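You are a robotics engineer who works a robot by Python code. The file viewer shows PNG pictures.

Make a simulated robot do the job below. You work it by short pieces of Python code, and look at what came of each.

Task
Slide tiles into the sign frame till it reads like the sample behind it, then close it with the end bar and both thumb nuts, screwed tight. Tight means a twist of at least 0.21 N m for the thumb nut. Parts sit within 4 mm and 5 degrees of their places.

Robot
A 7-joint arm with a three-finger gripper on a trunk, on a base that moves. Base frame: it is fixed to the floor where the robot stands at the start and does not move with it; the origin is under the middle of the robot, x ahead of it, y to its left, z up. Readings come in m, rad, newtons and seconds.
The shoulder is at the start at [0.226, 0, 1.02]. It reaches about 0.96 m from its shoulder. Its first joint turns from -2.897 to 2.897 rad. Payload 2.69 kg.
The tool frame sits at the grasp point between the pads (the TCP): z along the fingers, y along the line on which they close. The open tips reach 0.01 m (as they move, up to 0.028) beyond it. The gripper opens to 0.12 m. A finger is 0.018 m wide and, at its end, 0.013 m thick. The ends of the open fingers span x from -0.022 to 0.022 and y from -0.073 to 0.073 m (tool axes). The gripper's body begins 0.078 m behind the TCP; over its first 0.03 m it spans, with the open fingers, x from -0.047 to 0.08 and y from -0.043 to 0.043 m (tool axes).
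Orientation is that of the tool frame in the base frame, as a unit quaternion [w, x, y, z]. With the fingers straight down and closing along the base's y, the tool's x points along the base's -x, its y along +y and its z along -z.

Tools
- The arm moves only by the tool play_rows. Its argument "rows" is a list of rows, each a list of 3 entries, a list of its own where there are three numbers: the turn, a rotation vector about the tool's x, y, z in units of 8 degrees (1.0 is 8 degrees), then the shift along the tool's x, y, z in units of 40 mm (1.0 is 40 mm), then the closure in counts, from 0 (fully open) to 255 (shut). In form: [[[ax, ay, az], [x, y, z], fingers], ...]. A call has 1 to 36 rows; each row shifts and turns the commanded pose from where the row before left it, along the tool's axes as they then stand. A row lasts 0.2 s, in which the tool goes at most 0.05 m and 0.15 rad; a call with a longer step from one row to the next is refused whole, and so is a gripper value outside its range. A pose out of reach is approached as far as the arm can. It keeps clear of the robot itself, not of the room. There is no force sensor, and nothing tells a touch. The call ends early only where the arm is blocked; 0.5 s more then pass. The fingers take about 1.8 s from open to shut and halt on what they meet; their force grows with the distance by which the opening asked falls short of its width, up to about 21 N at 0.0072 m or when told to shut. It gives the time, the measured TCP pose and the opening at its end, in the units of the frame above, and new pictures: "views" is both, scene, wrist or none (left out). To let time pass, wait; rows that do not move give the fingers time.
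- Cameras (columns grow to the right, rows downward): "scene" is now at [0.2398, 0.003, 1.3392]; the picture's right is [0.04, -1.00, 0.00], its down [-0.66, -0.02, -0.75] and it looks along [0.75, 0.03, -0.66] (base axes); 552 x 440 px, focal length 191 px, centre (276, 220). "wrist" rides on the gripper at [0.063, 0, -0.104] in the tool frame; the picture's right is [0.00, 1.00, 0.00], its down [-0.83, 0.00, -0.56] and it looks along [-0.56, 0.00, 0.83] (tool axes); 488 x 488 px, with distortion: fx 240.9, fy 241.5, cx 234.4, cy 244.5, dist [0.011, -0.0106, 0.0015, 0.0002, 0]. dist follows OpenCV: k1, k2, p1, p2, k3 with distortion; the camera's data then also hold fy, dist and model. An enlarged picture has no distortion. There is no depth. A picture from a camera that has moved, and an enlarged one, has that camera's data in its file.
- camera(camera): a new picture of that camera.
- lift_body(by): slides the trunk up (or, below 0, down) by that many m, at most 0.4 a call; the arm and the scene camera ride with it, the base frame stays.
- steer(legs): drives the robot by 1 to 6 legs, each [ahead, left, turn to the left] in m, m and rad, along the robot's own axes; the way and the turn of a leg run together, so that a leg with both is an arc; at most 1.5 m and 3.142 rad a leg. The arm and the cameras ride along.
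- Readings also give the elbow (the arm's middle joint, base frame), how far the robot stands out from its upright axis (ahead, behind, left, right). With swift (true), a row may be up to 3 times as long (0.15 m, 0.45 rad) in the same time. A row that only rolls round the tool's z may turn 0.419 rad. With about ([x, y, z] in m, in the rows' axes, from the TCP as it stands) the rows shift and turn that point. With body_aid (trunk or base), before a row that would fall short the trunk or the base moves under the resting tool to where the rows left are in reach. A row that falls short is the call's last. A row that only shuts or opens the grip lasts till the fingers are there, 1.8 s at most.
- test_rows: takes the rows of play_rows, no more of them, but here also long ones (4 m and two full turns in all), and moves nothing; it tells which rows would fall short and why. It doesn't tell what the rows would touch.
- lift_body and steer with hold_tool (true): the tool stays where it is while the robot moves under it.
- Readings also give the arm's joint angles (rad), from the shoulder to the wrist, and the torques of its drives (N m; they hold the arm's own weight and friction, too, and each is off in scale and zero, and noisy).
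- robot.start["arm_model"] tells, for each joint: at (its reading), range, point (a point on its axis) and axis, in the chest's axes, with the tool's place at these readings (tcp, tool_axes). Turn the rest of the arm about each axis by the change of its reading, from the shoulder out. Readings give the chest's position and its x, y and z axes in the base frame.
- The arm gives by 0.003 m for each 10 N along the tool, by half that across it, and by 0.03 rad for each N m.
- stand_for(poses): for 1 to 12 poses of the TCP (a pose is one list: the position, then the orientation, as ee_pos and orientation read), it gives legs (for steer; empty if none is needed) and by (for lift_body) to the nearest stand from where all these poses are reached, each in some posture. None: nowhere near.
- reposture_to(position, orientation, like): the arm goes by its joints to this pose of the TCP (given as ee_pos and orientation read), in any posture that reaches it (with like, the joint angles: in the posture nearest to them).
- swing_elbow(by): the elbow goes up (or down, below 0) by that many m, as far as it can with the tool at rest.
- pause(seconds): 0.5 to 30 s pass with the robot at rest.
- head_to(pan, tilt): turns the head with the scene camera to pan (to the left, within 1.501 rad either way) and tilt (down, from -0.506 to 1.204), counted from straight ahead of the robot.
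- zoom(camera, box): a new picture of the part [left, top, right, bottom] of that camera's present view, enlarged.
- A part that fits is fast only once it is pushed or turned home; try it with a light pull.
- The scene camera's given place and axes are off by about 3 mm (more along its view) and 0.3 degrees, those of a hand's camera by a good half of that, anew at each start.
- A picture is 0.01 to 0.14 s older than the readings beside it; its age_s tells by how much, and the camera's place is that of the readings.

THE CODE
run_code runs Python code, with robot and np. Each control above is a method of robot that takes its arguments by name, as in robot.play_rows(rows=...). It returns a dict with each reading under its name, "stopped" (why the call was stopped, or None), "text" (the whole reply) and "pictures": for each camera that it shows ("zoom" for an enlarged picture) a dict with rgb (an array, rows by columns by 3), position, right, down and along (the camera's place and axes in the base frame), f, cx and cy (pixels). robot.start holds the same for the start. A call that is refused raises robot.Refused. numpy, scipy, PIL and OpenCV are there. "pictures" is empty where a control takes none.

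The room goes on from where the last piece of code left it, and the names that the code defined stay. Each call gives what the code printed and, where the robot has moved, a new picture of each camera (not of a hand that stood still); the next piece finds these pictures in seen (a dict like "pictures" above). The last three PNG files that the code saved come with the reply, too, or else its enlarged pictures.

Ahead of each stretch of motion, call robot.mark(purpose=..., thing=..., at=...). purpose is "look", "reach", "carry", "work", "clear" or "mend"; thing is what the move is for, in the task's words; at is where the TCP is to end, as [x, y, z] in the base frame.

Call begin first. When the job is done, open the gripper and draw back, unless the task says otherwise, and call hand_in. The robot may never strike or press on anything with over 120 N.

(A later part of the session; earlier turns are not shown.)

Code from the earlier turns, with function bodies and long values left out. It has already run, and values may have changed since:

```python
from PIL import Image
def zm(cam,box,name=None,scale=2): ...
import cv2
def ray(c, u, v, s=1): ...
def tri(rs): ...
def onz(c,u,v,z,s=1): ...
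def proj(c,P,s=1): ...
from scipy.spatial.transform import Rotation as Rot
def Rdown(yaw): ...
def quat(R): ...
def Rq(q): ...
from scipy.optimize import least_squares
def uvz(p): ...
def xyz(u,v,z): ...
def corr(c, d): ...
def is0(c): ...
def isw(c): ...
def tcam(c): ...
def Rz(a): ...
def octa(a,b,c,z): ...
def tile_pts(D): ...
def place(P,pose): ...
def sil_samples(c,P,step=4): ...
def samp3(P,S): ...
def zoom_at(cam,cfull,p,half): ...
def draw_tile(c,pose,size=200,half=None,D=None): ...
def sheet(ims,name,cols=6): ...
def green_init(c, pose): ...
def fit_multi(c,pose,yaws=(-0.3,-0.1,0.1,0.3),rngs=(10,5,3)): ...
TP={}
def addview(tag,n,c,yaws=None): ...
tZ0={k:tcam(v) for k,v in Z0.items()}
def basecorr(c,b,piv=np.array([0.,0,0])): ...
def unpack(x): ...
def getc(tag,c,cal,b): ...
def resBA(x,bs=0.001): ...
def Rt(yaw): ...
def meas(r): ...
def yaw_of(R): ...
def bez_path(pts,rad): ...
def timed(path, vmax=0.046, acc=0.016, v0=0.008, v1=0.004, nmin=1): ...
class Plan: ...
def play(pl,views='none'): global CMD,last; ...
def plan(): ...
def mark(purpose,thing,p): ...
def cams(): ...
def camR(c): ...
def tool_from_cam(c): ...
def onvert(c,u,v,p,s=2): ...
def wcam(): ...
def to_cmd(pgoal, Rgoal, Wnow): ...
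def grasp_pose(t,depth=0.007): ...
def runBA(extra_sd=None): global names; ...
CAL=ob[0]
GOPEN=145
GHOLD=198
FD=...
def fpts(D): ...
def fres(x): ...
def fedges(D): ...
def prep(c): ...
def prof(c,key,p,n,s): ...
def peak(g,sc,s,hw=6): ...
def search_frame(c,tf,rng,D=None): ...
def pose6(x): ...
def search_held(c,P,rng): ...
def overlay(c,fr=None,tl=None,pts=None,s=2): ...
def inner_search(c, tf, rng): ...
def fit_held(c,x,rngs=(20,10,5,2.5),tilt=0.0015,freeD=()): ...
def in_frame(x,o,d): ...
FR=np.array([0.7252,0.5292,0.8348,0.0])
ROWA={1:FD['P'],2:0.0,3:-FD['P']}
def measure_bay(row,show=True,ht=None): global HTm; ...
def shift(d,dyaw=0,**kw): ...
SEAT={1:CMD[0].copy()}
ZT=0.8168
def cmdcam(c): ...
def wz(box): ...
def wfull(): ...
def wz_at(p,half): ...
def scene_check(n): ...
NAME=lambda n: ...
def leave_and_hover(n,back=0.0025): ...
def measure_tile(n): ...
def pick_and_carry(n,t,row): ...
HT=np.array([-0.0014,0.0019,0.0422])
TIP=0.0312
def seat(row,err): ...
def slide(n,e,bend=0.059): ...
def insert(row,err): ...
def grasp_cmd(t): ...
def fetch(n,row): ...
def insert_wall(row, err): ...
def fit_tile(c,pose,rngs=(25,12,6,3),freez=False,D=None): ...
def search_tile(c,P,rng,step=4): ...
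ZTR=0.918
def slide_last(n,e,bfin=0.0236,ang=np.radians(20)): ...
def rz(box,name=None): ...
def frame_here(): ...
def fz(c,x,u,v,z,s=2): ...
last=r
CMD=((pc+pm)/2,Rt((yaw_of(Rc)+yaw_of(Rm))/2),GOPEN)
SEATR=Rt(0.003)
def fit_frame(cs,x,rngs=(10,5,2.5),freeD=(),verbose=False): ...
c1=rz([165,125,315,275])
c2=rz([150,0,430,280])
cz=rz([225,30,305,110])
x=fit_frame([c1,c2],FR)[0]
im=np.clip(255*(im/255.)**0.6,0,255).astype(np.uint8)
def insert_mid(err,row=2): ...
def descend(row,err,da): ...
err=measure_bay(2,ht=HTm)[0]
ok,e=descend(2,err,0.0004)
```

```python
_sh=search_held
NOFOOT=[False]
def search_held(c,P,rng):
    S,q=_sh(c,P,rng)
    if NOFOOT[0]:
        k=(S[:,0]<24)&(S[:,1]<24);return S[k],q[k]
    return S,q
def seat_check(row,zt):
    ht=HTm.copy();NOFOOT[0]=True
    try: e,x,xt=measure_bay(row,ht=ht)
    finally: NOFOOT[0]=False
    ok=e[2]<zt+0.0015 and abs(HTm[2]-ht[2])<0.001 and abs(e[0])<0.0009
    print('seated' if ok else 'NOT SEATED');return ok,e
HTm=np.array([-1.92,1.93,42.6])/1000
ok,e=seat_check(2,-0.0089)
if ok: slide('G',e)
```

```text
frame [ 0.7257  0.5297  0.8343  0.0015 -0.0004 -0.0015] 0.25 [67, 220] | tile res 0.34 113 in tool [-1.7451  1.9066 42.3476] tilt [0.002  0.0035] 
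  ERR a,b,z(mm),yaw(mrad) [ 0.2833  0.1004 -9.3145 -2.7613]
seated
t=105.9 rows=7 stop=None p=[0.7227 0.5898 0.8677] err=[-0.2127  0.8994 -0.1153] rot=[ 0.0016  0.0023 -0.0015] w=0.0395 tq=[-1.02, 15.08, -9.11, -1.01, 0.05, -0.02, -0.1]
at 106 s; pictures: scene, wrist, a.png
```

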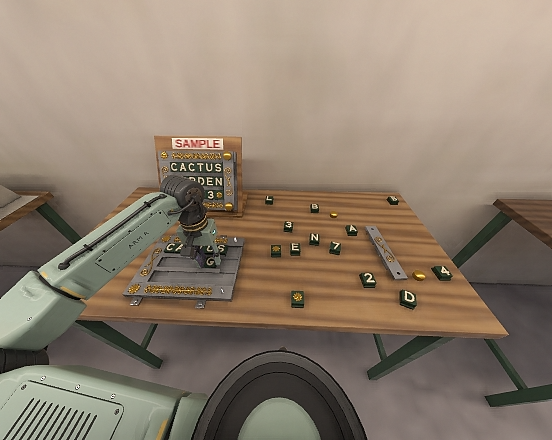

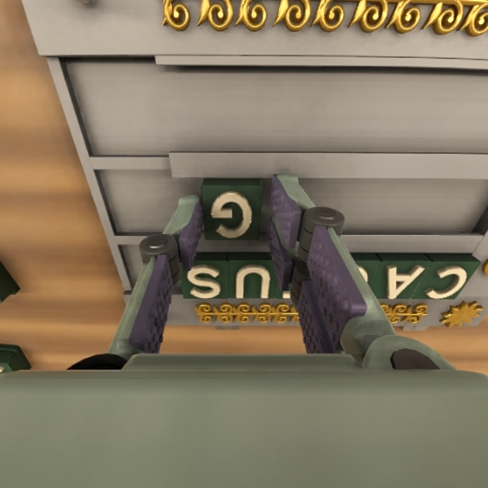

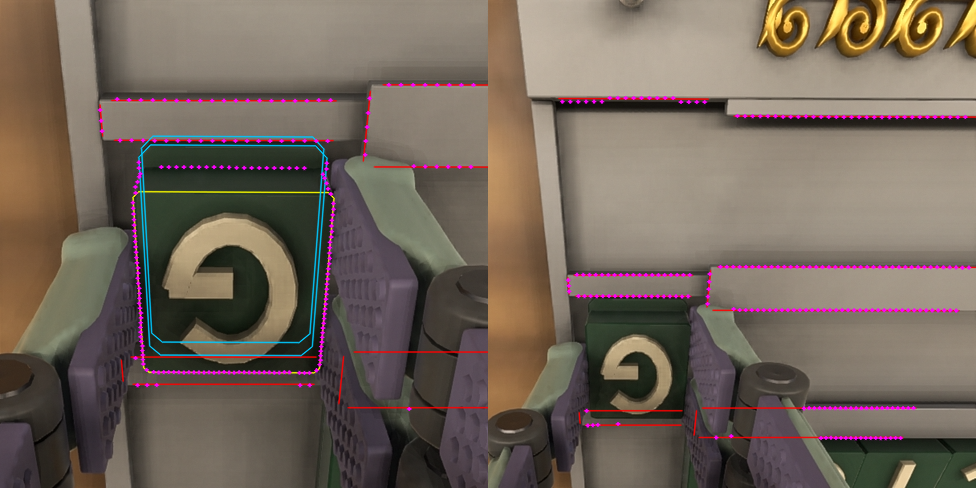

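```python
TIL_=np.radians(6);Ry=lambda a:Rot.from_rotvec([0,a,0]).as_matrix()
def fetch(n,row,tilt=False):
    scene_check(n);leave_and_hover(n);ok,t,t2=measure_tile(n)
    assert ok and np.abs(t[:2]-TP[n][:2]).max()<0.006 and abs(t2[2]-ZT)<0.003
    pick_and_carry(n,t2,row,tilt);return measure_bay(row)[0]
def pick_and_carry(n,t,row,tilt=False,via=None):
    pg,Rg=grasp_cmd(t);TP[n]=np.array(t);mark('reach',NAME(n),pg)
    pl=plan().go([pg],Rg,acc=0.008,nmin=3).grip(GHOLD);r=play(pl)
    assert 0.031<r['gripper_width']<0.0362,r['gripper_width']
    R=Ry(TIL_)@SEATR if tilt else SEATR
    ph=SEAT[row]+[0,0,0.0125]+SEATR@HT-R@HT;mark('carry',NAME(n),SEAT[row])
    pl=plan().go([[*pl.p[:2],ZTR],[*ph[:2],ZTR],ph],R,rad=[0.045,0.03],span=(0.15,0.8));play(pl)
def insert_tilt(row,err):
    zt=max(-0.0089,0.0005-(HTm[2]-TIP));pl=plan();Rf=Rz(FR[3]);R0=pl.R.copy()
    if abs(err[3])>0.009: R0=Rz(-err[3]*0.6)@R0
    E=HTm+[-0.022,0,0];q0=pl.p+pl.R@E
    aE=err[0]-0.022*(1-np.cos(TIL_));zE=err[2]-0.022*np.sin(TIL_);db=-err[1]*(abs(err[1])>0.0015)
    for a,z,f in ((-0.0008,-0.0018,1),(-0.0008,-0.0056,1),(0.0009,-0.0059,1),(0.0012,-0.0067,.65),(0.0011,-0.0079,.25),(0.0005,zt,0)):
        R=Ry(-TIL_*(1-f))@R0;pl.step(q0+Rf@np.array([a-aE,db,z-zE])-R@E,R,pl.g)
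    play(pl);return seat_check(row,zt)
def insert_wall(row,err):
    sg={1:1,3:-1}[row];zt=max(-0.0089,0.0005-(HTm[2]-TIP));pl=plan();p0=pl.p.copy();R=pl.R
    db=-err[1]*(abs(err[1])>0.0015)
    if abs(err[3])>0.009: R=Rz(-err[3]*0.6)@R
    for a,z in ((-0.0008*sg,0.0012),(-0.0008*sg,-0.0014),(0.0009*sg,-0.0022),(0.0009*sg,-0.0052),(0.0005*sg,zt)):
        pl.step(p0+Rz(FR[3])@np.array([a-err[0],db,z-err[2]]),R,pl.g)
    play(pl);return seat_check(row,zt)
_fe=fedges
def fedges(D):
    return np.delete(_fe(D),7,0)
SEAT[2]=np.array([0.7235,0.5294,0.867])
err=fetch('A2',2,True)
```

```text
scene A2 [ 0.2202 -0.4446  0.     -3.3365] 73 0.24
t=109.6 rows=16 stop=None p=[0.8989 0.1035 0.884 ] err=[-0.4972  0.591  -3.    ] rot=[ 0.0039  0.0008 -0.004 ] w=0.0516 tq=[-1.38, 20.76, -9.48, -1.78, -0.02, 0.1, -0.1]
A2 moved [ 2.011   0.8045  0.     -0.7267] free z [ 1.2503  0.7587  2.3768 -0.3646] 191 0.39 OK
t=111.7 rows=4 stop=None p=[0.9009 0.1039 0.8579] err=[ 0.2612  0.1892 -3.1   ] rot=[ 0.002   0.0004 -0.0036] w=0.0341 tq=[-0.94, 20.39, -9.28, -2.06, -0.07, 0.02, -0.05]
t=115.0 rows=14 stop=None p=[0.7282 0.5278 0.8792] err=[ 0.3058 -1.599  -0.2146] rot=[-0.0004  0.0032 -0.0042] w=0.0341 tq=[-1.38, 14.7, -9.21, -2.6, -0.08, -0.12, -0.06]
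frame [0.7254 0.5291 0.8347 0.0009 0.0002 0.    ] 0.15 [68, 200] | tile res 0.48 151 in tool [-0.3931  1.923  41.7979] tilt [0.0003 0.1078] 
  ERR a,b,z(mm),yaw(mrad) [-1.0256 -1.7762  2.9482 -1.6939]
at 115 s; pictures: scene, wrist, t.png, a.png
```

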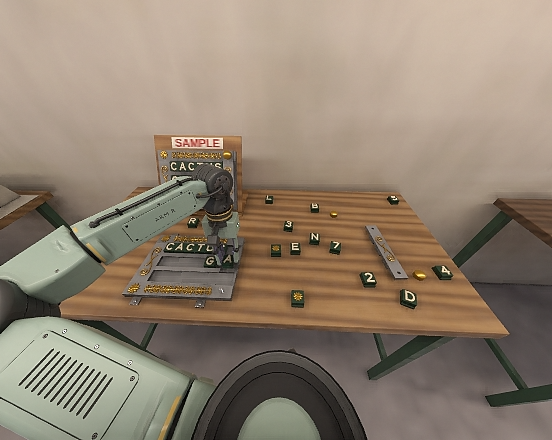

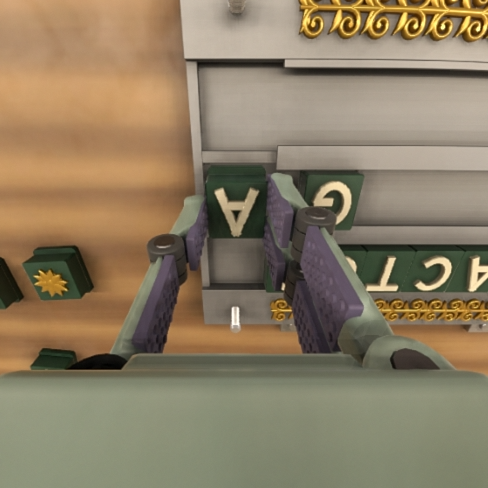

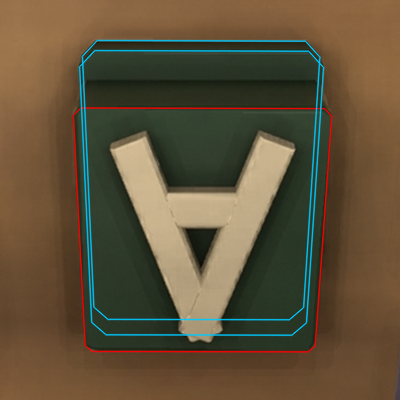

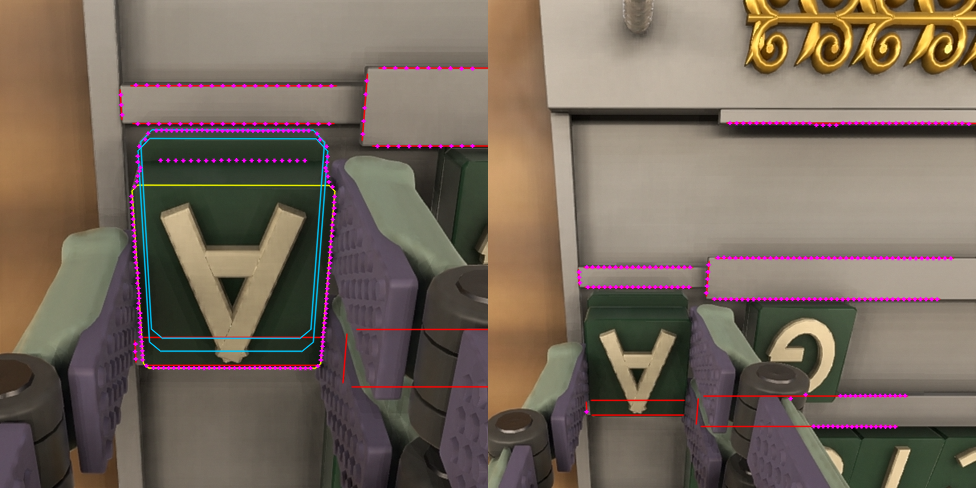

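```python
ok,e=insert_tilt(2,err)
if ok: slide('A2',e)
```

```text
t=116.6 rows=6 stop=None p=[0.7264 0.5307 0.8691] err=[ 1.3522 -0.4285  1.3452] rot=[ 0.0028  0.0066 -0.0039] w=0.0341 tq=[-1.38, 13.99, -9.54, -2.64, 0.08, 0.36, -0.06]
frame [ 0.7254  0.5288  0.8343  0.0007 -0.0001 -0.0007] 0.2 [70, 201] | tile res 0.31 111 in tool [-0.1525  1.893  41.4153] tilt [0.0029 0.0056] 
  ERR a,b,z(mm),yaw(mrad) [ 0.3066  0.7902 -7.8017 -1.2137]
seated
t=118.7 rows=7 stop=None p=[0.7257 0.5896 0.8662] err=[ 0.6134 -0.319  -0.9411] rot=[-0.0031  0.0055 -0.0035] w=0.0395 tq=[-0.27, 15.21, -9.19, -1.73, 0.04, 0.04, -0.07]
at 119 s; pictures: scene, wrist, a.png
```

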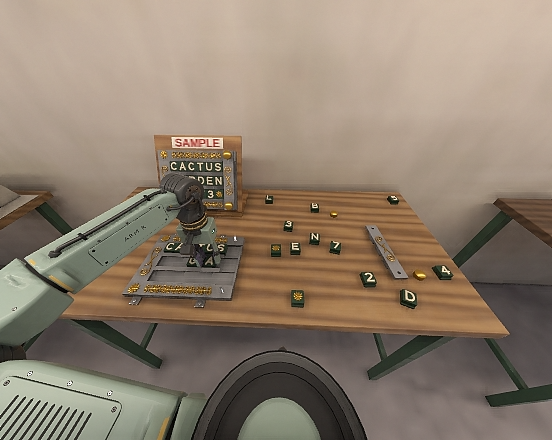

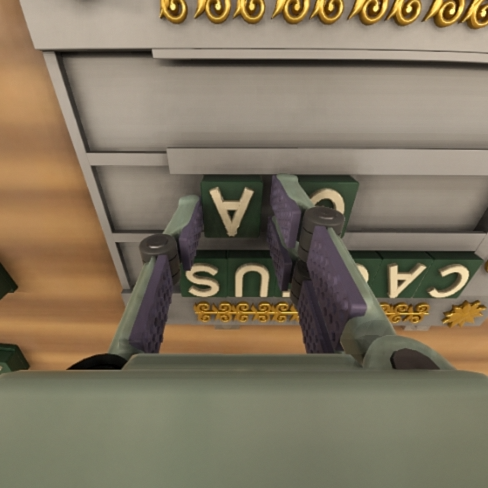

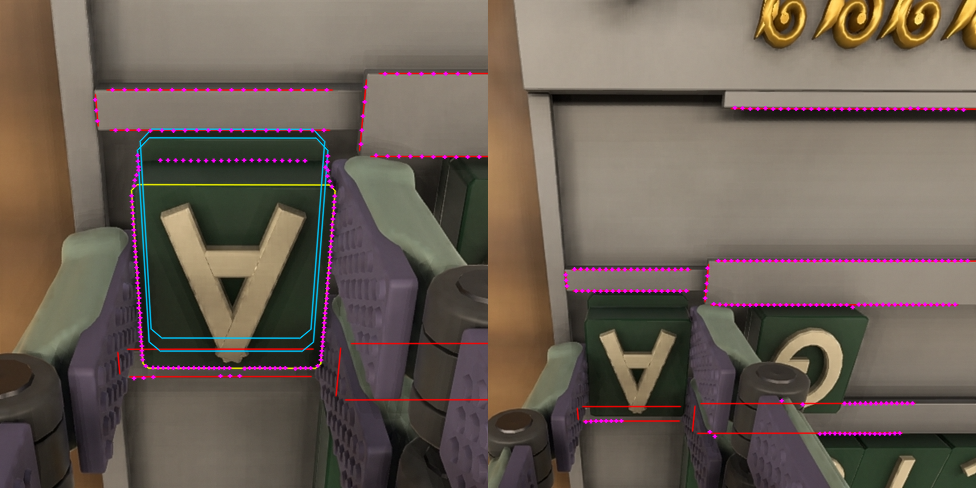

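```python
cs=corr(tZ0['smp'],CAL['s'])
print(onz(cs,92,340,ZT),onz(cs,378,411,ZT))
sm=corr(tcam(zm('scene',[145,128,255,222],'a.png',2)),CAL['s'])
```

```text
[0.9698 0.879  0.8168] [0.964  0.5317 0.8168]
at 119 s; pictures: a.png
```

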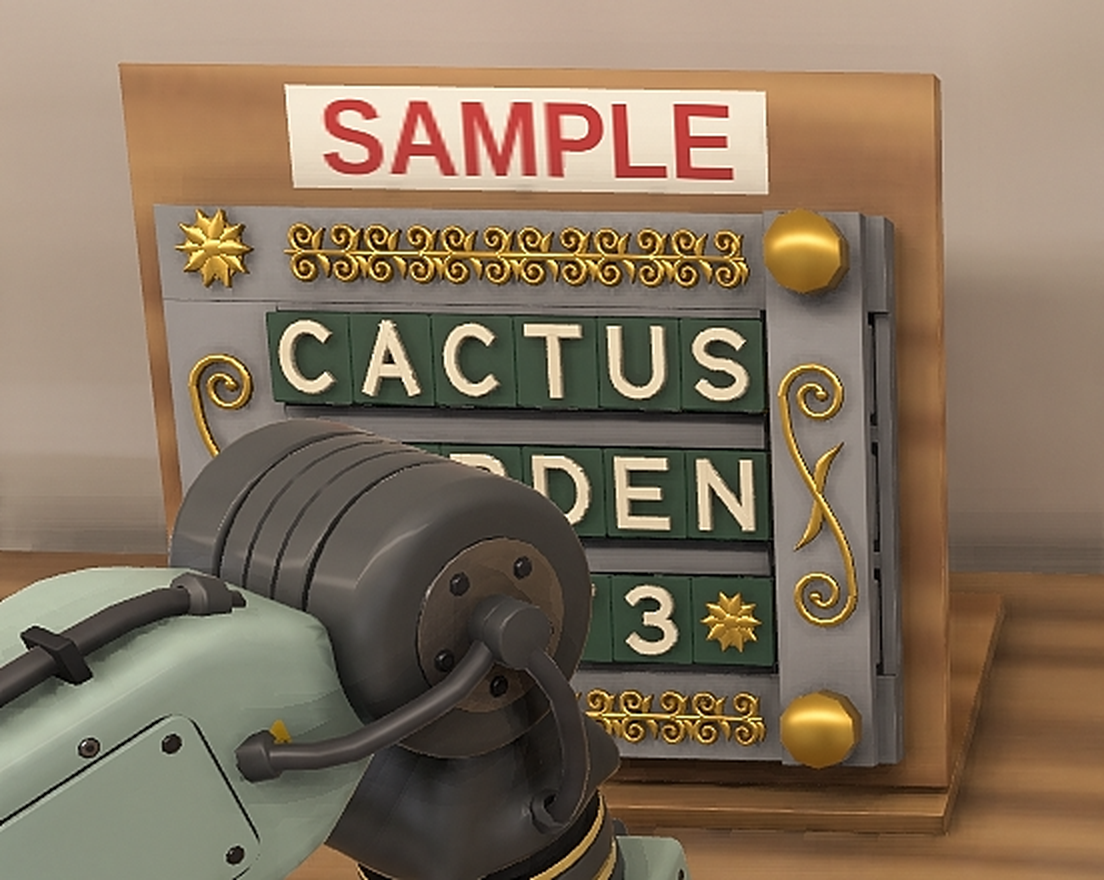

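```python
for nm,a,b_ in [('top left',(129,22),(119,63)),('top right',(436,56),(936,73)),('upper nut',(358,128),(803,250)),('lower nut',(325,345),(818,731)),('C tile tl',(156,131),(266,311)),('star r',(302,291),(731,622)),('frame tl',(123,82),(154,205)),('S tile tr',(335,160),(765,320))]:
    p,e=tri([ray(cs,*a),ray(sm,*b_,2)]);print(nm,p,round(e[0]*1000,1))
print(TP['R'])
```

```text
top left [1.1272 0.8752 1.0877] 0.5
top right [1.1153 0.5315 1.0926] 0.1
upper nut [1.0508 0.5786 1.0454] 0.6
lower nut [0.959  0.5796 0.8787] 0.1
C tile tl [1.0563 0.8085 1.0133] 0.7
star r [0.9881 0.6172 0.9124] 0.1
frame tl [1.0667 0.8448 1.0518] 1.6
S tile tr [1.0333 0.5938 1.0227] 2.0
[0.9143 0.7168 0.8168 0.0234]
at 119 s; pictures: none, as the robot has not moved
```

```python
ZTR=0.905
err=fetch('R',2,True)
ZTR=0.918
ok,e=insert_tilt(2,err)
if ok: slide('R',e)
```

```text
scene R [  3.2159   1.2897   0.     215.1766] 24 0.9
t=121.0 rows=9 stop=None p=[0.9139 0.7137 0.8864] err=[ 0.914  -1.1963 -0.6   ] rot=[-0.0012  0.0059  0.0004] w=0.0516 tq=[-1.14, 22.66, -8.03, -0.71, 0.09, 0.1, -0.12]
R moved [ 0.3732  2.0234  0.     -4.5956] free z [ 0.2622  2.0139  0.3094 -4.5511] 190 0.38 OK
t=123.2 rows=4 stop=None p=[0.915  0.7169 0.8576] err=[ 1.7602  0.0072 -1.7094] rot=[-0.0012  0.0059 -0.0033] w=0.034 tq=[-1.04, 23.02, -8.21, -0.6, -0.09, -0.04, -0.06]
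t=125.4 rows=9 stop=None p=[0.7259 0.53   0.8784] err=[-2.0559  0.5903 -1.0146] rot=[-0.0023  0.0029 -0.0022] w=0.034 tq=[-1.17, 14.42, -9.59, -2.3, -0.09, -0.05, -0.01]
frame [ 0.7243  0.5297  0.8346  0.0015  0.0005 -0.    ] 0.2 [62, 184] | tile res 0.49 151 in tool [-0.6476  1.9243 40.8341] tilt [-0.0014  0.1079] 
  ERR a,b,z(mm),yaw(mrad) [-2.9991 -0.3889  3.932   0.3288]
t=127.1 rows=6 stop=None p=[0.7291 0.5294 0.8706] err=[1.9442 0.0291 3.8608] rot=[ 0.0031 -0.0055 -0.0035] w=0.034 tq=[-0.48, 12.18, -6.2, -1.04, -0.31, 0.11, -0.13]
frame [ 0.7254  0.5291  0.8337  0.0004  0.0002 -0.0006] 0.18 [64, 188] | tile res 0.2 104 in tool [-0.3782  1.8996 40.0128] tilt [ 0.0009 -0.0039] 
  ERR a,b,z(mm),yaw(mrad) [ 3.024  -0.3149 -3.9504  1.0035]
NOT SEATED
at 127 s; pictures: scene, wrist, t.png, a.png
```

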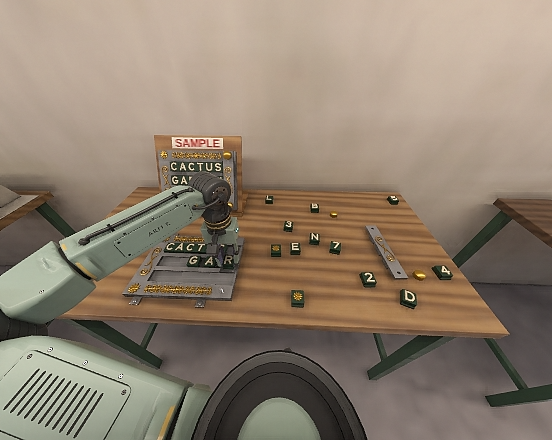

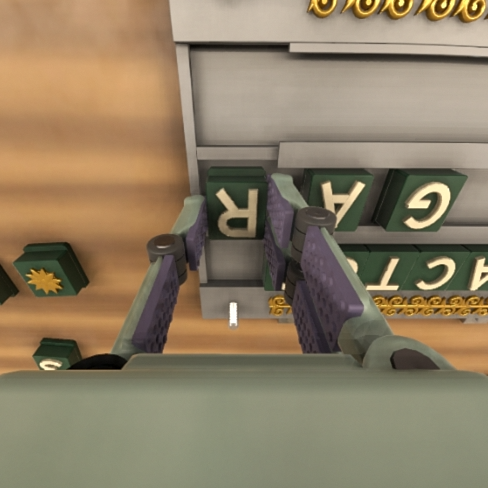

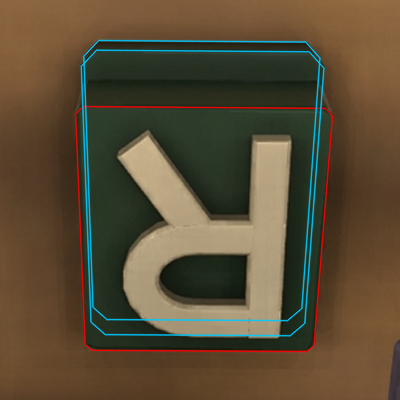

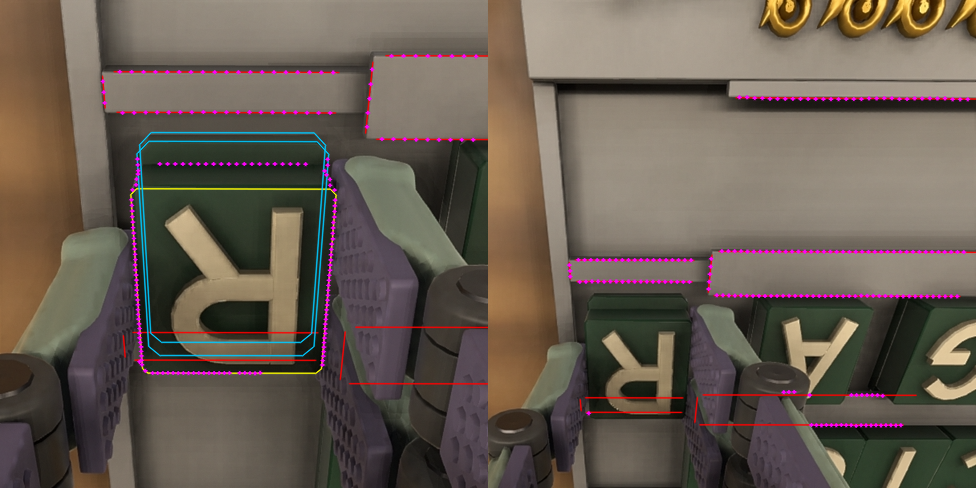

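```python
pl=plan();p0=pl.p.copy();print(p0);mark('mend','tile R',[0.7241,p0[1],0.866])
pl.step(np.array([p0[0]-0.0005,p0[1],0.8725]),pl.R,pl.g);pl.step(np.array([0.7243,p0[1],0.8732]),pl.R,pl.g);play(pl)
err=measure_bay(2,ht=HTm)[0]
```

```text
[0.7271 0.5294 0.8667]
t=127.9 rows=2 stop=None p=[0.7248 0.5299 0.8727] err=[ 0.5224  0.5047 -0.5   ] rot=[ 0.0012  0.0043 -0.0035] w=0.034 tq=[-0.98, 14.07, -9.18, -2.37, -0.14, -0.02, -0.01]
frame [ 0.7248  0.5297  0.8345 -0.0008  0.0005 -0.0004] 0.17 [65, 189] | tile res 0.51 139 in tool [-0.8904  1.8628 40.5162] tilt [0.0032 0.0042] 
  ERR a,b,z(mm),yaw(mrad) [-0.0699 -0.651  -1.6499  0.131 ]
at 128 s; pictures: scene, wrist, a.png
```

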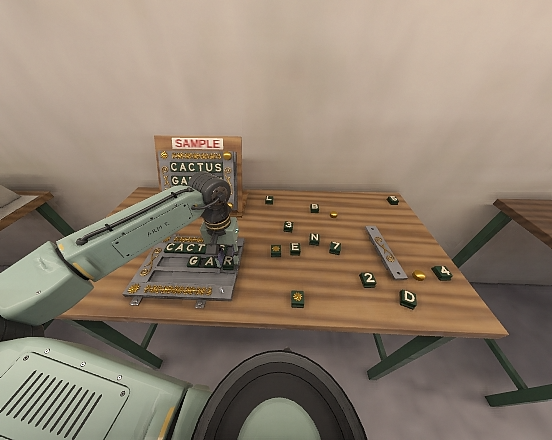

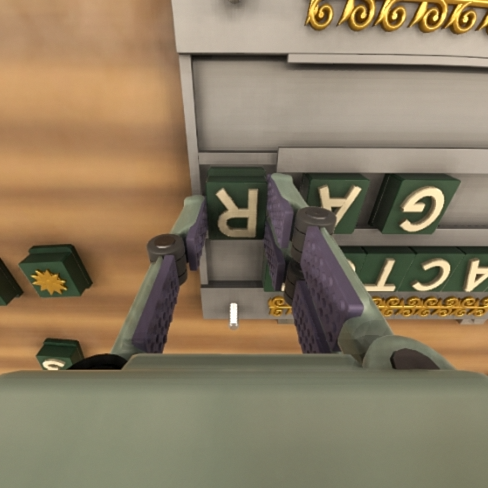

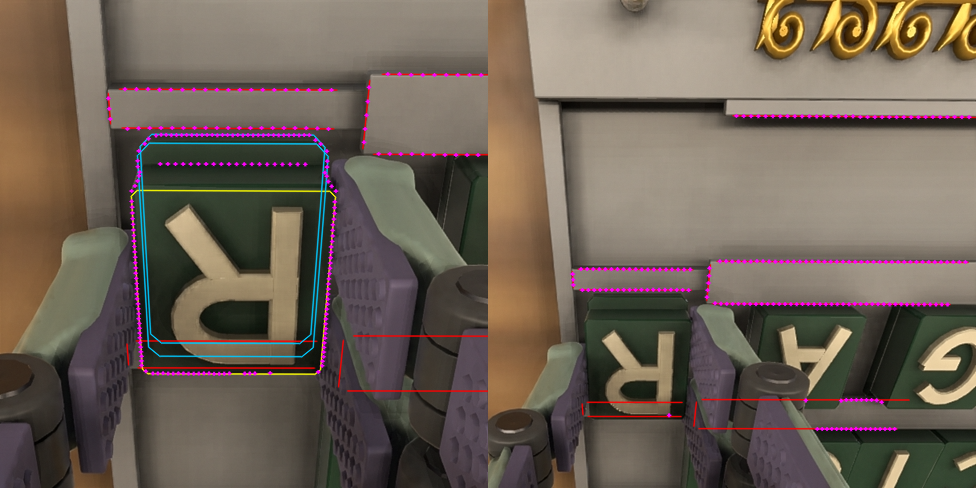

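```python
def descend(row,err,da):
    zt=max(-0.0089,0.0005-(HTm[2]-TIP));pl=plan();p0=pl.p.copy();Rf=Rz(FR[3])
    z1_=min(err[2],max(-0.0029,err[2]-0.004))
    for z in (z1_,(z1_+zt)/2,zt): pl.step(p0+Rf@np.array([da,0,z-err[2]]),pl.R,pl.g)
    play(pl);return seat_check(row,zt)
ok,e=descend(2,err,0)
if ok: slide('R',e)
```

```text
t=128.8 rows=3 stop=None p=[0.725  0.5311 0.8661] err=[0.6796 1.7478 0.0663] rot=[ 0.0012  0.0043 -0.0035] w=0.034 tq=[-0.6, 14.24, -8.9, -1.95, -0.04, 0.01, -0.11]
frame [ 0.7253  0.5291  0.8353 -0.001  -0.0003 -0.0009] 0.24 [65, 186] | tile res 0.23 105 in tool [-0.345   1.9042 39.7887] tilt [0.0012 0.0053] 
  ERR a,b,z(mm),yaw(mrad) [-0.6019 -0.6843 -7.6186  1.1986]
seated
t=130.7 rows=7 stop=None p=[0.7246 0.5894 0.8664] err=[ 0.2894 -0.2325 -0.4636] rot=[-0.0007  0.0039 -0.0035] w=0.0398 tq=[-0.99, 14.71, -9.37, -1.76, 0.02, -0.08, -0.1]
at 131 s; pictures: scene, wrist, a.png
```

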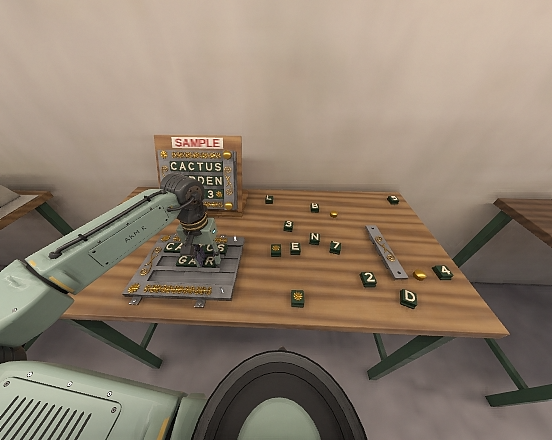

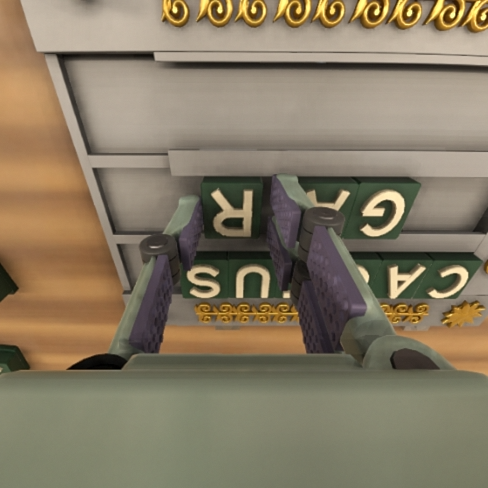

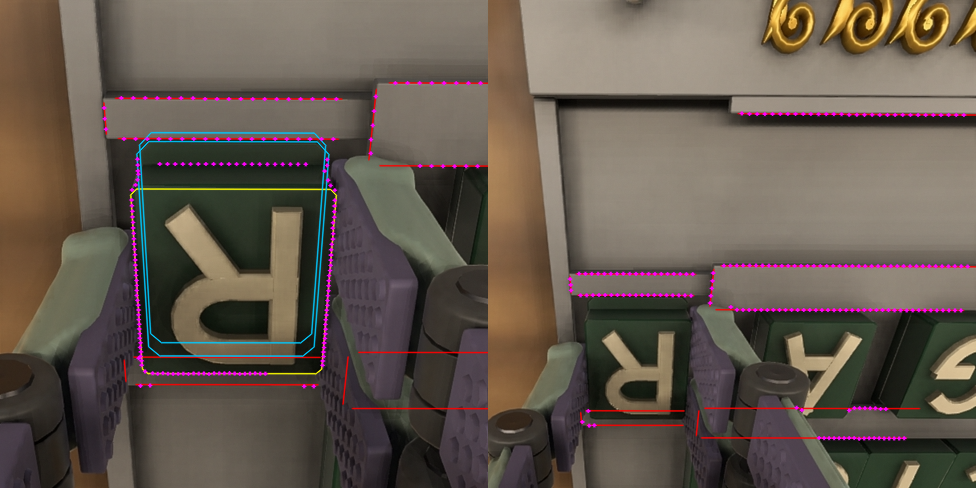

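```python
UC={2:0.7249,3:0.7249-FD['P']};ZC=0.8344
def blend(row,err):
    q=CMD[0]+CMD[1]@HTm;pa=q[0]-UC[row];pz=q[2]-ZC;e=err.copy()
    e[0]=pa+0.5*np.clip(err[0]-pa,-0.0008,0.0008);e[2]=pz+0.6*np.clip(err[2]-pz,-0.002,0.002)
    print('  by command a,z',round(pa*1000,2),round(pz*1000,2),'used',e*1000);return e,abs(err[0]-pa)
def do_mid(n,bend=0.059,last_=False):
    err=fetch(n,2,True);e_,d=blend(2,err)
    if d>0.0013:
        # the arm still lags: go on down to the mouth and look again
        play(shift([-0.0008-e_[0],0,0.0006-e_[2]],nmin=2));e_,d=blend(2,measure_bay(2,ht=HTm)[0]);assert d<0.0016
    ok,e=insert_tilt(2,e_)
    if ok: slide_last(n,e,0.0250) if last_ else slide(n,e,bend)
SEAT[2]=np.array([0.7227,0.5294,0.8672])
do_mid('D')
```

```text
scene D [-0.1084 -0.5419  0.     -2.5989] 123 0.23
t=134.5 rows=17 stop=None p=[0.6351 0.0152 0.886 ] err=[-0.3464 -1.2709 -1.    ] rot=[ 0.004   0.004  -0.0022] w=0.0518 tq=[-1.2, 14.67, -9.61, -2.6, 0.03, 0.11, -0.09]
D moved [ 1.9462  0.3257  0.     -1.2728] free z [ 1.6988  0.4106  0.7039 -1.2279] 190 0.37 OK
t=136.2 rows=4 stop=None p=[0.6358 0.0168 0.8597] err=[-1.3077  0.0007 -0.0039] rot=[ 0.002   0.002  -0.0009] w=0.0338 tq=[-1.16, 15.17, -9.21, -2.53, -0.02, 0.09, -0.05]
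t=139.7 rows=15 stop=None p=[0.7275 0.53   0.8786] err=[ 0.3597  0.5789 -1.0146] rot=[-0.0003  0.0032 -0.0023] w=0.0338 tq=[-0.73, 15.42, -9.46, -1.63, -0.12, -0.13, -0.08]
frame [0.7254 0.5285 0.8349 0.0003 0.0003 0.0002] 0.18 [67, 192] | tile res 0.3 150 in tool [-2.5312  1.9431 42.8047] tilt [0.0003 0.1092] 
  ERR a,b,z(mm),yaw(mrad) [ 0.927  -0.3286  2.034   0.6425]
  by command a,z 0.26 2.38 used [ 0.5915 -0.3286  2.1725  0.6425]
t=141.1 rows=6 stop=None p=[0.7235 0.5296 0.8687] err=[0.9999 0.2166 0.1875] rot=[ 0.0032  0.0047 -0.0039] w=0.0338 tq=[-1.27, 14.13, -9.48, -2.13, -0.12, 0.09, -0.04]
frame [ 0.7248  0.5297  0.8343 -0.0003 -0.0004 -0.0012] 0.25 [67, 191] | tile res 0.41 108 in tool [-2.4411  1.931  42.6228] tilt [0.0046 0.0038] 
  ERR a,b,z(mm),yaw(mrad) [ 0.5626 -0.1974 -8.5043 -0.1744]
seated
t=143.2 rows=7 stop=None p=[0.7233 0.5896 0.8657] err=[ 0.8072  0.4117 -1.6941] rot=[-0.0007  0.0039 -0.0015] w=0.0391 tq=[-1.81, 15.63, -9.36, -2.04, 0.26, -0.18, -0.06]
at 143 s; pictures: scene, wrist, t.png, a.png
```

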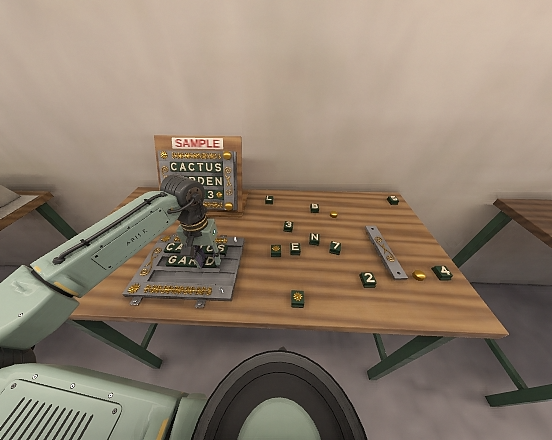

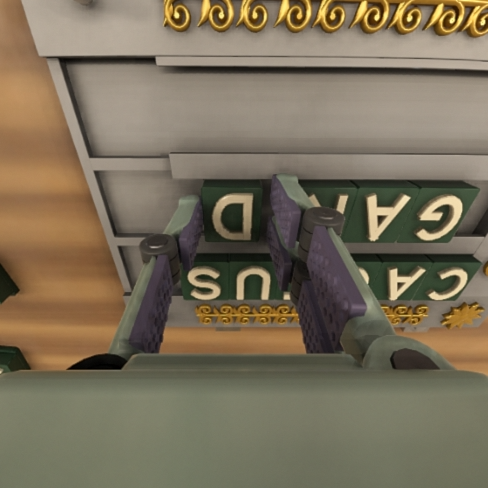

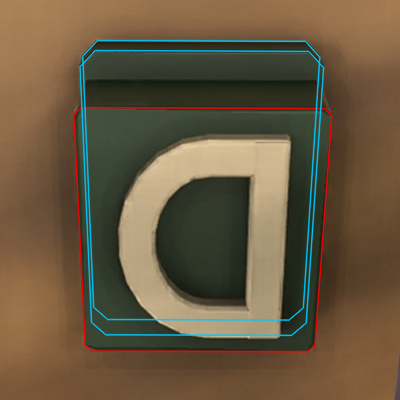

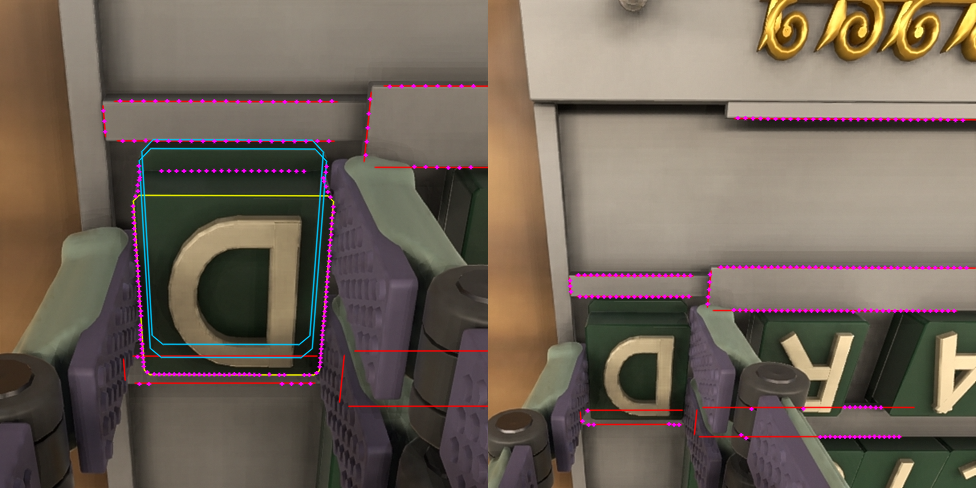

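```python
ZTR=0.905
do_mid('E',0.055)
```

```text
scene E [  0.1167  -0.4719   0.     -13.7481] 69 0.43
t=145.7 rows=10 stop=None p=[0.7994 0.3183 0.8849] err=[-0.4855 -0.9913 -2.1   ] rot=[ 0.0035  0.0027 -0.0005] w=0.0513 tq=[-1.58, 14.64, -9.7, -2.23, 0.06, 0.1, -0.04]
E moved [ 1.1061  1.9567  0.     -1.5488] free z [ 0.249   1.8917  2.8883 -2.6367] 191 0.39 OK
t=147.3 rows=4 stop=None p=[0.8011 0.3217 0.8581] err=[ 0.9653  0.4627 -2.9   ] rot=[0.0016 0.0024 0.0021] w=0.0336 tq=[-0.77, 14.97, -9.3, -2.01, -0.08, 0.0, -0.07]
t=149.3 rows=8 stop=None p=[0.727  0.5273 0.8809] err=[-0.1046 -2.0733  1.2854] rot=[-0.0017  0.0008  0.0021] w=0.0336 tq=[-1.31, 15.18, -9.26, -1.92, -0.07, -0.08, -0.1]
frame [ 0.7241  0.5283  0.8341 -0.0016  0.0002  0.0003] 0.16 [69, 197] | tile res 0.34 151 in tool [-2.0115  1.9285 42.5497] tilt [0.0002 0.1092] 
  ERR a,b,z(mm),yaw(mrad) [-0.4968 -1.0809  4.645   3.8848]
  by command a,z -0.23 2.69 used [-0.3655 -1.0809  3.8623  3.8848]
t=150.8 rows=6 stop=None p=[0.7241 0.5299 0.8664] err=[ 0.5355  0.5286 -0.4757] rot=[-0.002  -0.0004  0.0004] w=0.0336 tq=[-0.41, 13.94, -8.63, -2.13, -0.01, 0.12, 0.01]
frame [ 0.7256  0.5291  0.8346 -0.002   0.     -0.0012] 0.25 [66, 184] | tile res 0.29 110 in tool [-1.8019  1.8997 42.2025] tilt [-0.0018  0.0001] 
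  ERR a,b,z(mm),yaw(mrad) [ 0.3689 -0.0052 -9.3616  2.9402]
seated
t=152.8 rows=7 stop=None p=[0.7239 0.5853 0.8668] err=[ 0.329   0.2921 -0.2348] rot=[-0.0023  0.0016  0.0004] w=0.0391 tq=[-1.17, 14.94, -9.17, -1.62, 0.31, -0.09, -0.08]
at 153 s; pictures: scene, wrist, t.png, a.png
```

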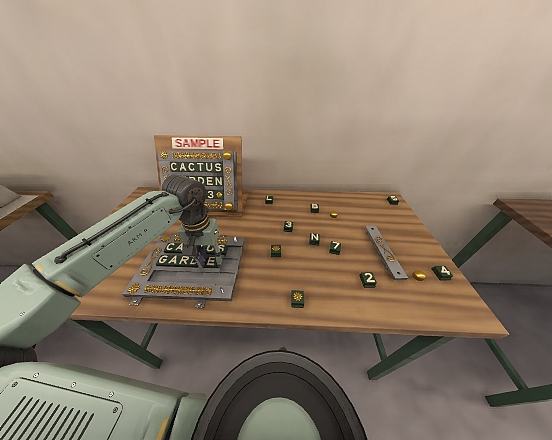

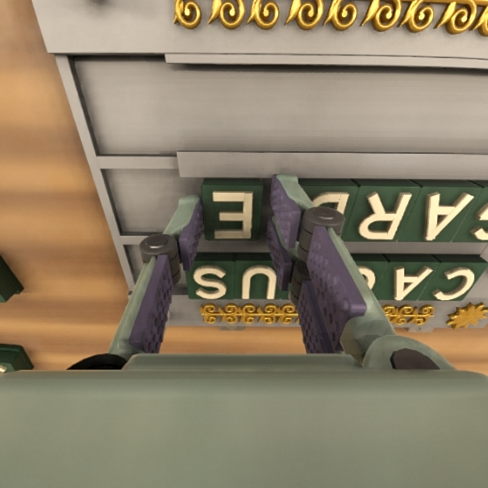

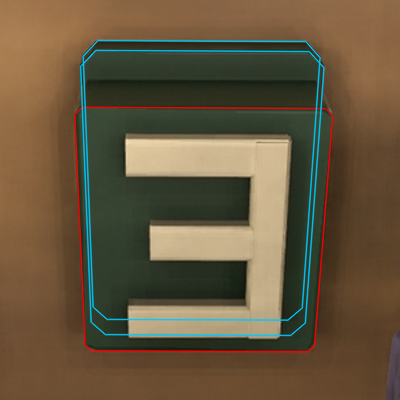

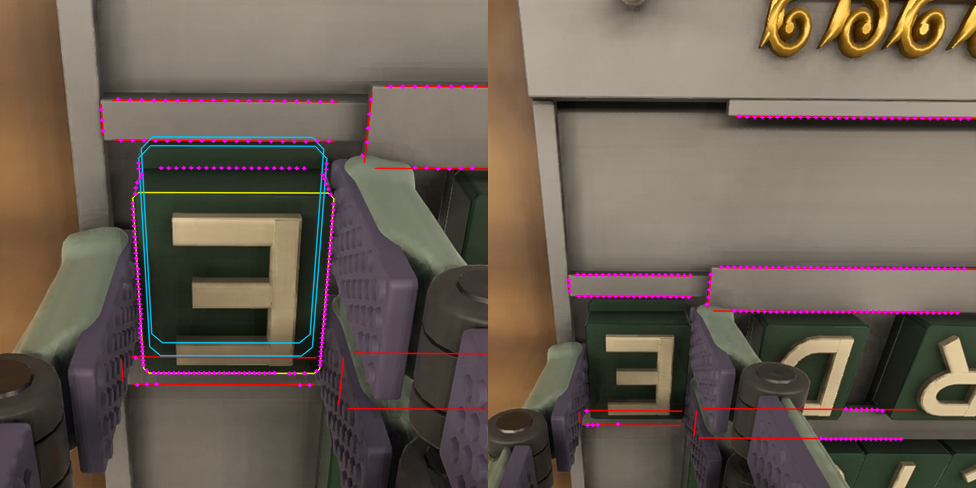

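```python
do_mid('N',last_=True)
def row_check(row):
    x=frame_here();out=[]
    for box in ([400,110,488,198],[170,135,270,235]):
        c=rz(box);im=c['rgb'].copy()
        for k in range(7):
            b_=FD['bL']-0.034*k;q=proj(c,pose6(x)(np.array([[ROWA[row]-0.018,b_,0.009],[ROWA[row]+0.018,b_,0.009]])))
            cv2.polylines(im,[np.round(q*16).astype(np.int32)],False,(255,255,0),1,cv2.LINE_AA,4)
        out.append(im)
    Image.fromarray(np.hstack(out)).save('b.png')
row_check(2)
```

```text
scene N [ 0.0472 -0.3424  0.     -5.3858] 71 0.4
t=155.6 rows=12 stop=None p=[0.8473 0.2472 0.8849] err=[-0.3458 -1.2558 -2.1   ] rot=[ 0.0007  0.0102 -0.0039] w=0.0518 tq=[-1.49, 16.61, -9.95, -2.1, 0.06, 0.09, -0.03]
N moved [2.4525 1.1229 0.     3.9314] free z [1.5825 1.1693 2.8862 1.815 ] 191 0.41 OK
t=157.8 rows=4 stop=None p=[0.8491 0.2492 0.8587] err=[-0.1348 -0.4292 -2.3   ] rot=[ 0.0009  0.0082 -0.0018] w=0.034 tq=[-1.08, 17.24, -9.74, -1.81, -0.11, 0.02, -0.1]
t=160.2 rows=10 stop=None p=[0.7282 0.5282 0.8786] err=[ 1.0529 -1.1901 -1.0146] rot=[-0.0001  0.0032  0.002 ] w=0.034 tq=[-1.26, 14.85, -9.57, -1.56, -0.16, -0.04, -0.06]
frame [ 0.7256  0.5293  0.8343  0.0014 -0.     -0.0001] 0.16 [70, 196] | tile res 0.34 151 in tool [-1.6341  1.935  42.2038] tilt [-0.0009  0.1089] 
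  ERR a,b,z(mm),yaw(mrad) [-0.4939 -0.288   1.6787  2.5856]
  by command a,z -0.57 3.07 used [-0.5336 -0.288   2.2359  2.5856]
t=161.7 rows=6 stop=None p=[0.723  0.5299 0.8664] err=[-0.7478  0.5361 -2.1397] rot=[-0.0023  0.0016  0.0004] w=0.034 tq=[-0.76, 14.22, -9.44, -1.75, -0.08, 0.07, -0.05]
frame [ 0.725   0.5298  0.8339  0.0002  0.     -0.001 ] 0.26 [64, 183] | tile res 0.38 105 in tool [-1.5611  1.943  42.1138] tilt [-0.0026  0.0034] 
  ERR a,b,z(mm),yaw(mrad) [-0.3316 -0.1551 -8.9681  2.6407]
seated
t=164.4 rows=11 stop=None p=[0.7232 0.5591 0.8749] err=[-0.4874 -1.3767  1.7589] rot=[-0.0013  0.0006  0.0009] w=0.0396 tq=[-1.37, 13.55, -8.59, -2.67, 0.58, -0.49, 0.0]
frame [ 0.7253  0.5302  0.8348 -0.0007  0.0004 -0.0005] 0.1823490310035506 [199, 126]
at 164 s; pictures: scene, wrist, t.png, a.png, b.png
```

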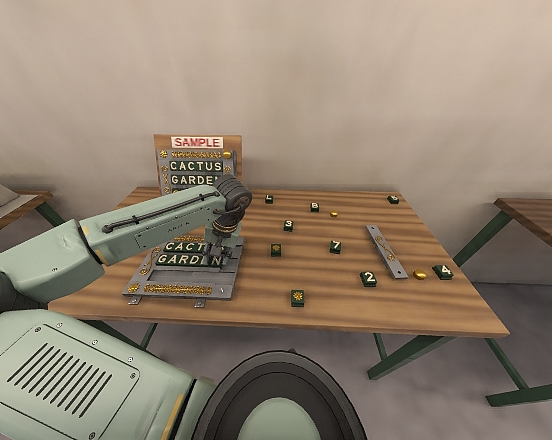

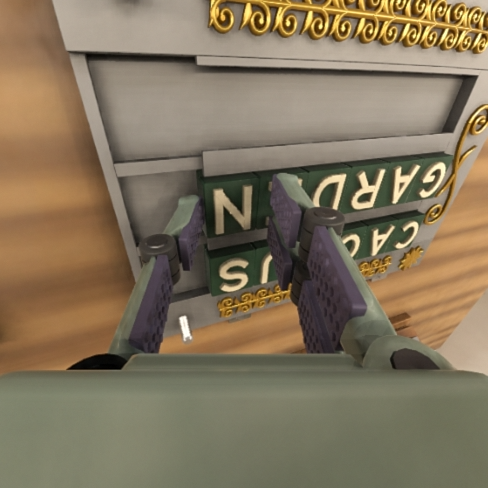

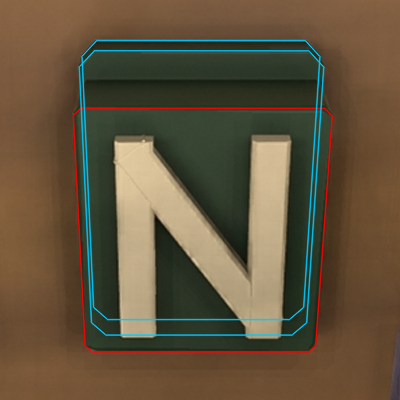

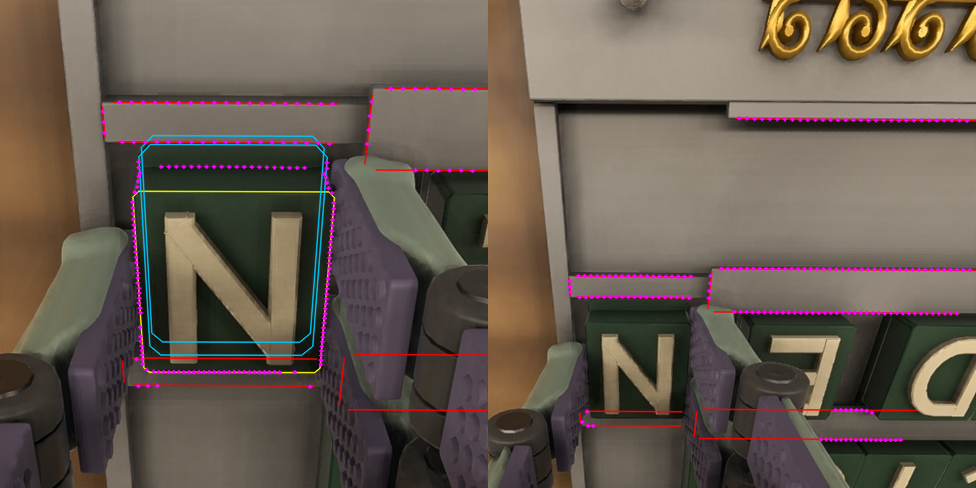

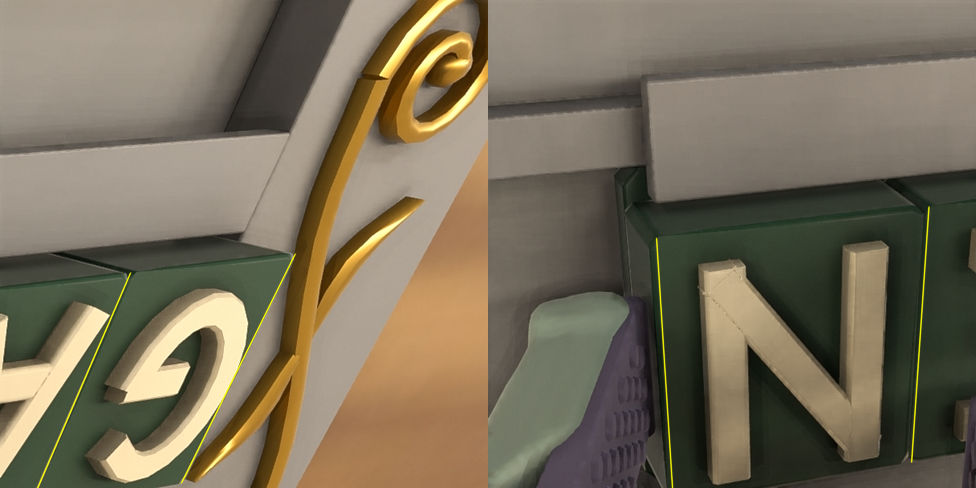

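```python
pl=shift([0,0.0012,0],nmin=1);mark('work','tile N',pl.p);play(pl)
SEAT[3]=SEAT[2]-[FD['P'],0,0]+[0.0012,0,0]
ZTR=0.916
def leave_and_hover(n,back=0.0025):
    pg,Rg=grasp_cmd(TP[n]);ph=pg+[0,0,0.028];pl=plan();mark('reach',NAME(n),pg)
    if back: pl.step(pl.p+[0,-back,0.003],pl.R,pl.g)
    pl.go([[*pl.p[:2],ZTR],[*ph[:2],ZTR],ph],Rg,g=GOPEN,rad=[0.03,0.06],span=(0.2,0.85),gat=0.1)
    tr=robot.test_rows(rows=pl.rows)['text'];assert 'every row' in tr,tr
    play(pl)
err=fetch('st2',3);e_,d=blend(3,err);print(last['joint angles'])
```

```text
t=165.0 rows=1 stop=None p=[0.7238 0.5596 0.8747] err=[ 0.0913 -2.1351  1.5589] rot=[-0.0052  0.0002 -0.0012] w=0.04 tq=[-2.25, 14.0, -8.34, -3.55, 0.87, -0.79, -0.01]
scene st2 [-0.1924 -0.5971  0.     -5.8565] 112 0.4
t=167.4 rows=10 stop=None p=[0.6243 0.3197 0.8858] err=[-0.0211  1.0636 -1.2   ] rot=[0.0028 0.0066 0.001 ] w=0.0516 tq=[-1.47, 10.36, -6.78, -3.65, -0.1, 0.07, -0.04]
st2 moved [ 1.8347 -0.4353  0.     -0.8814] free z [ 1.3977 -0.442   1.1901 -0.8337] 188 0.43 OK
t=169.1 rows=4 stop=None p=[0.6243 0.3182 0.8604] err=[-1.3719  0.0185  0.2099] rot=[0.0028 0.0066 0.0018] w=0.0342 tq=[-1.08, 11.24, -6.81, -3.05, 0.0, 0.03, -0.07]
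t=171.3 rows=9 stop=None p=[0.6734 0.5278 0.88  ] err=[ 1.5235 -1.6231  0.3   ] rot=[0.0032 0.0047 0.0004] w=0.0342 tq=[-0.57, 13.27, -8.59, -1.76, -0.07, 0.12, -0.12]
frame [ 0.7195  0.5273  0.8445  0.0028  0.0005 -0.0001] 0.23 [11, 94] | tile res 0.43 134 in tool [-1.9648  1.9202 43.0791] tilt [0.0025 0.0048] 
  ERR a,b,z(mm),yaw(mrad) [ 8.279  -0.7181 -7.97    1.2027]
  by command a,z 0.96 2.22 used [ 1.359  -0.7181  1.0209  1.2027]
[-1.62, 1.658, 1.321, 2.272, -1.803, -1.709, -0.677]
at 171 s; pictures: scene, wrist, t.png, a.png
```

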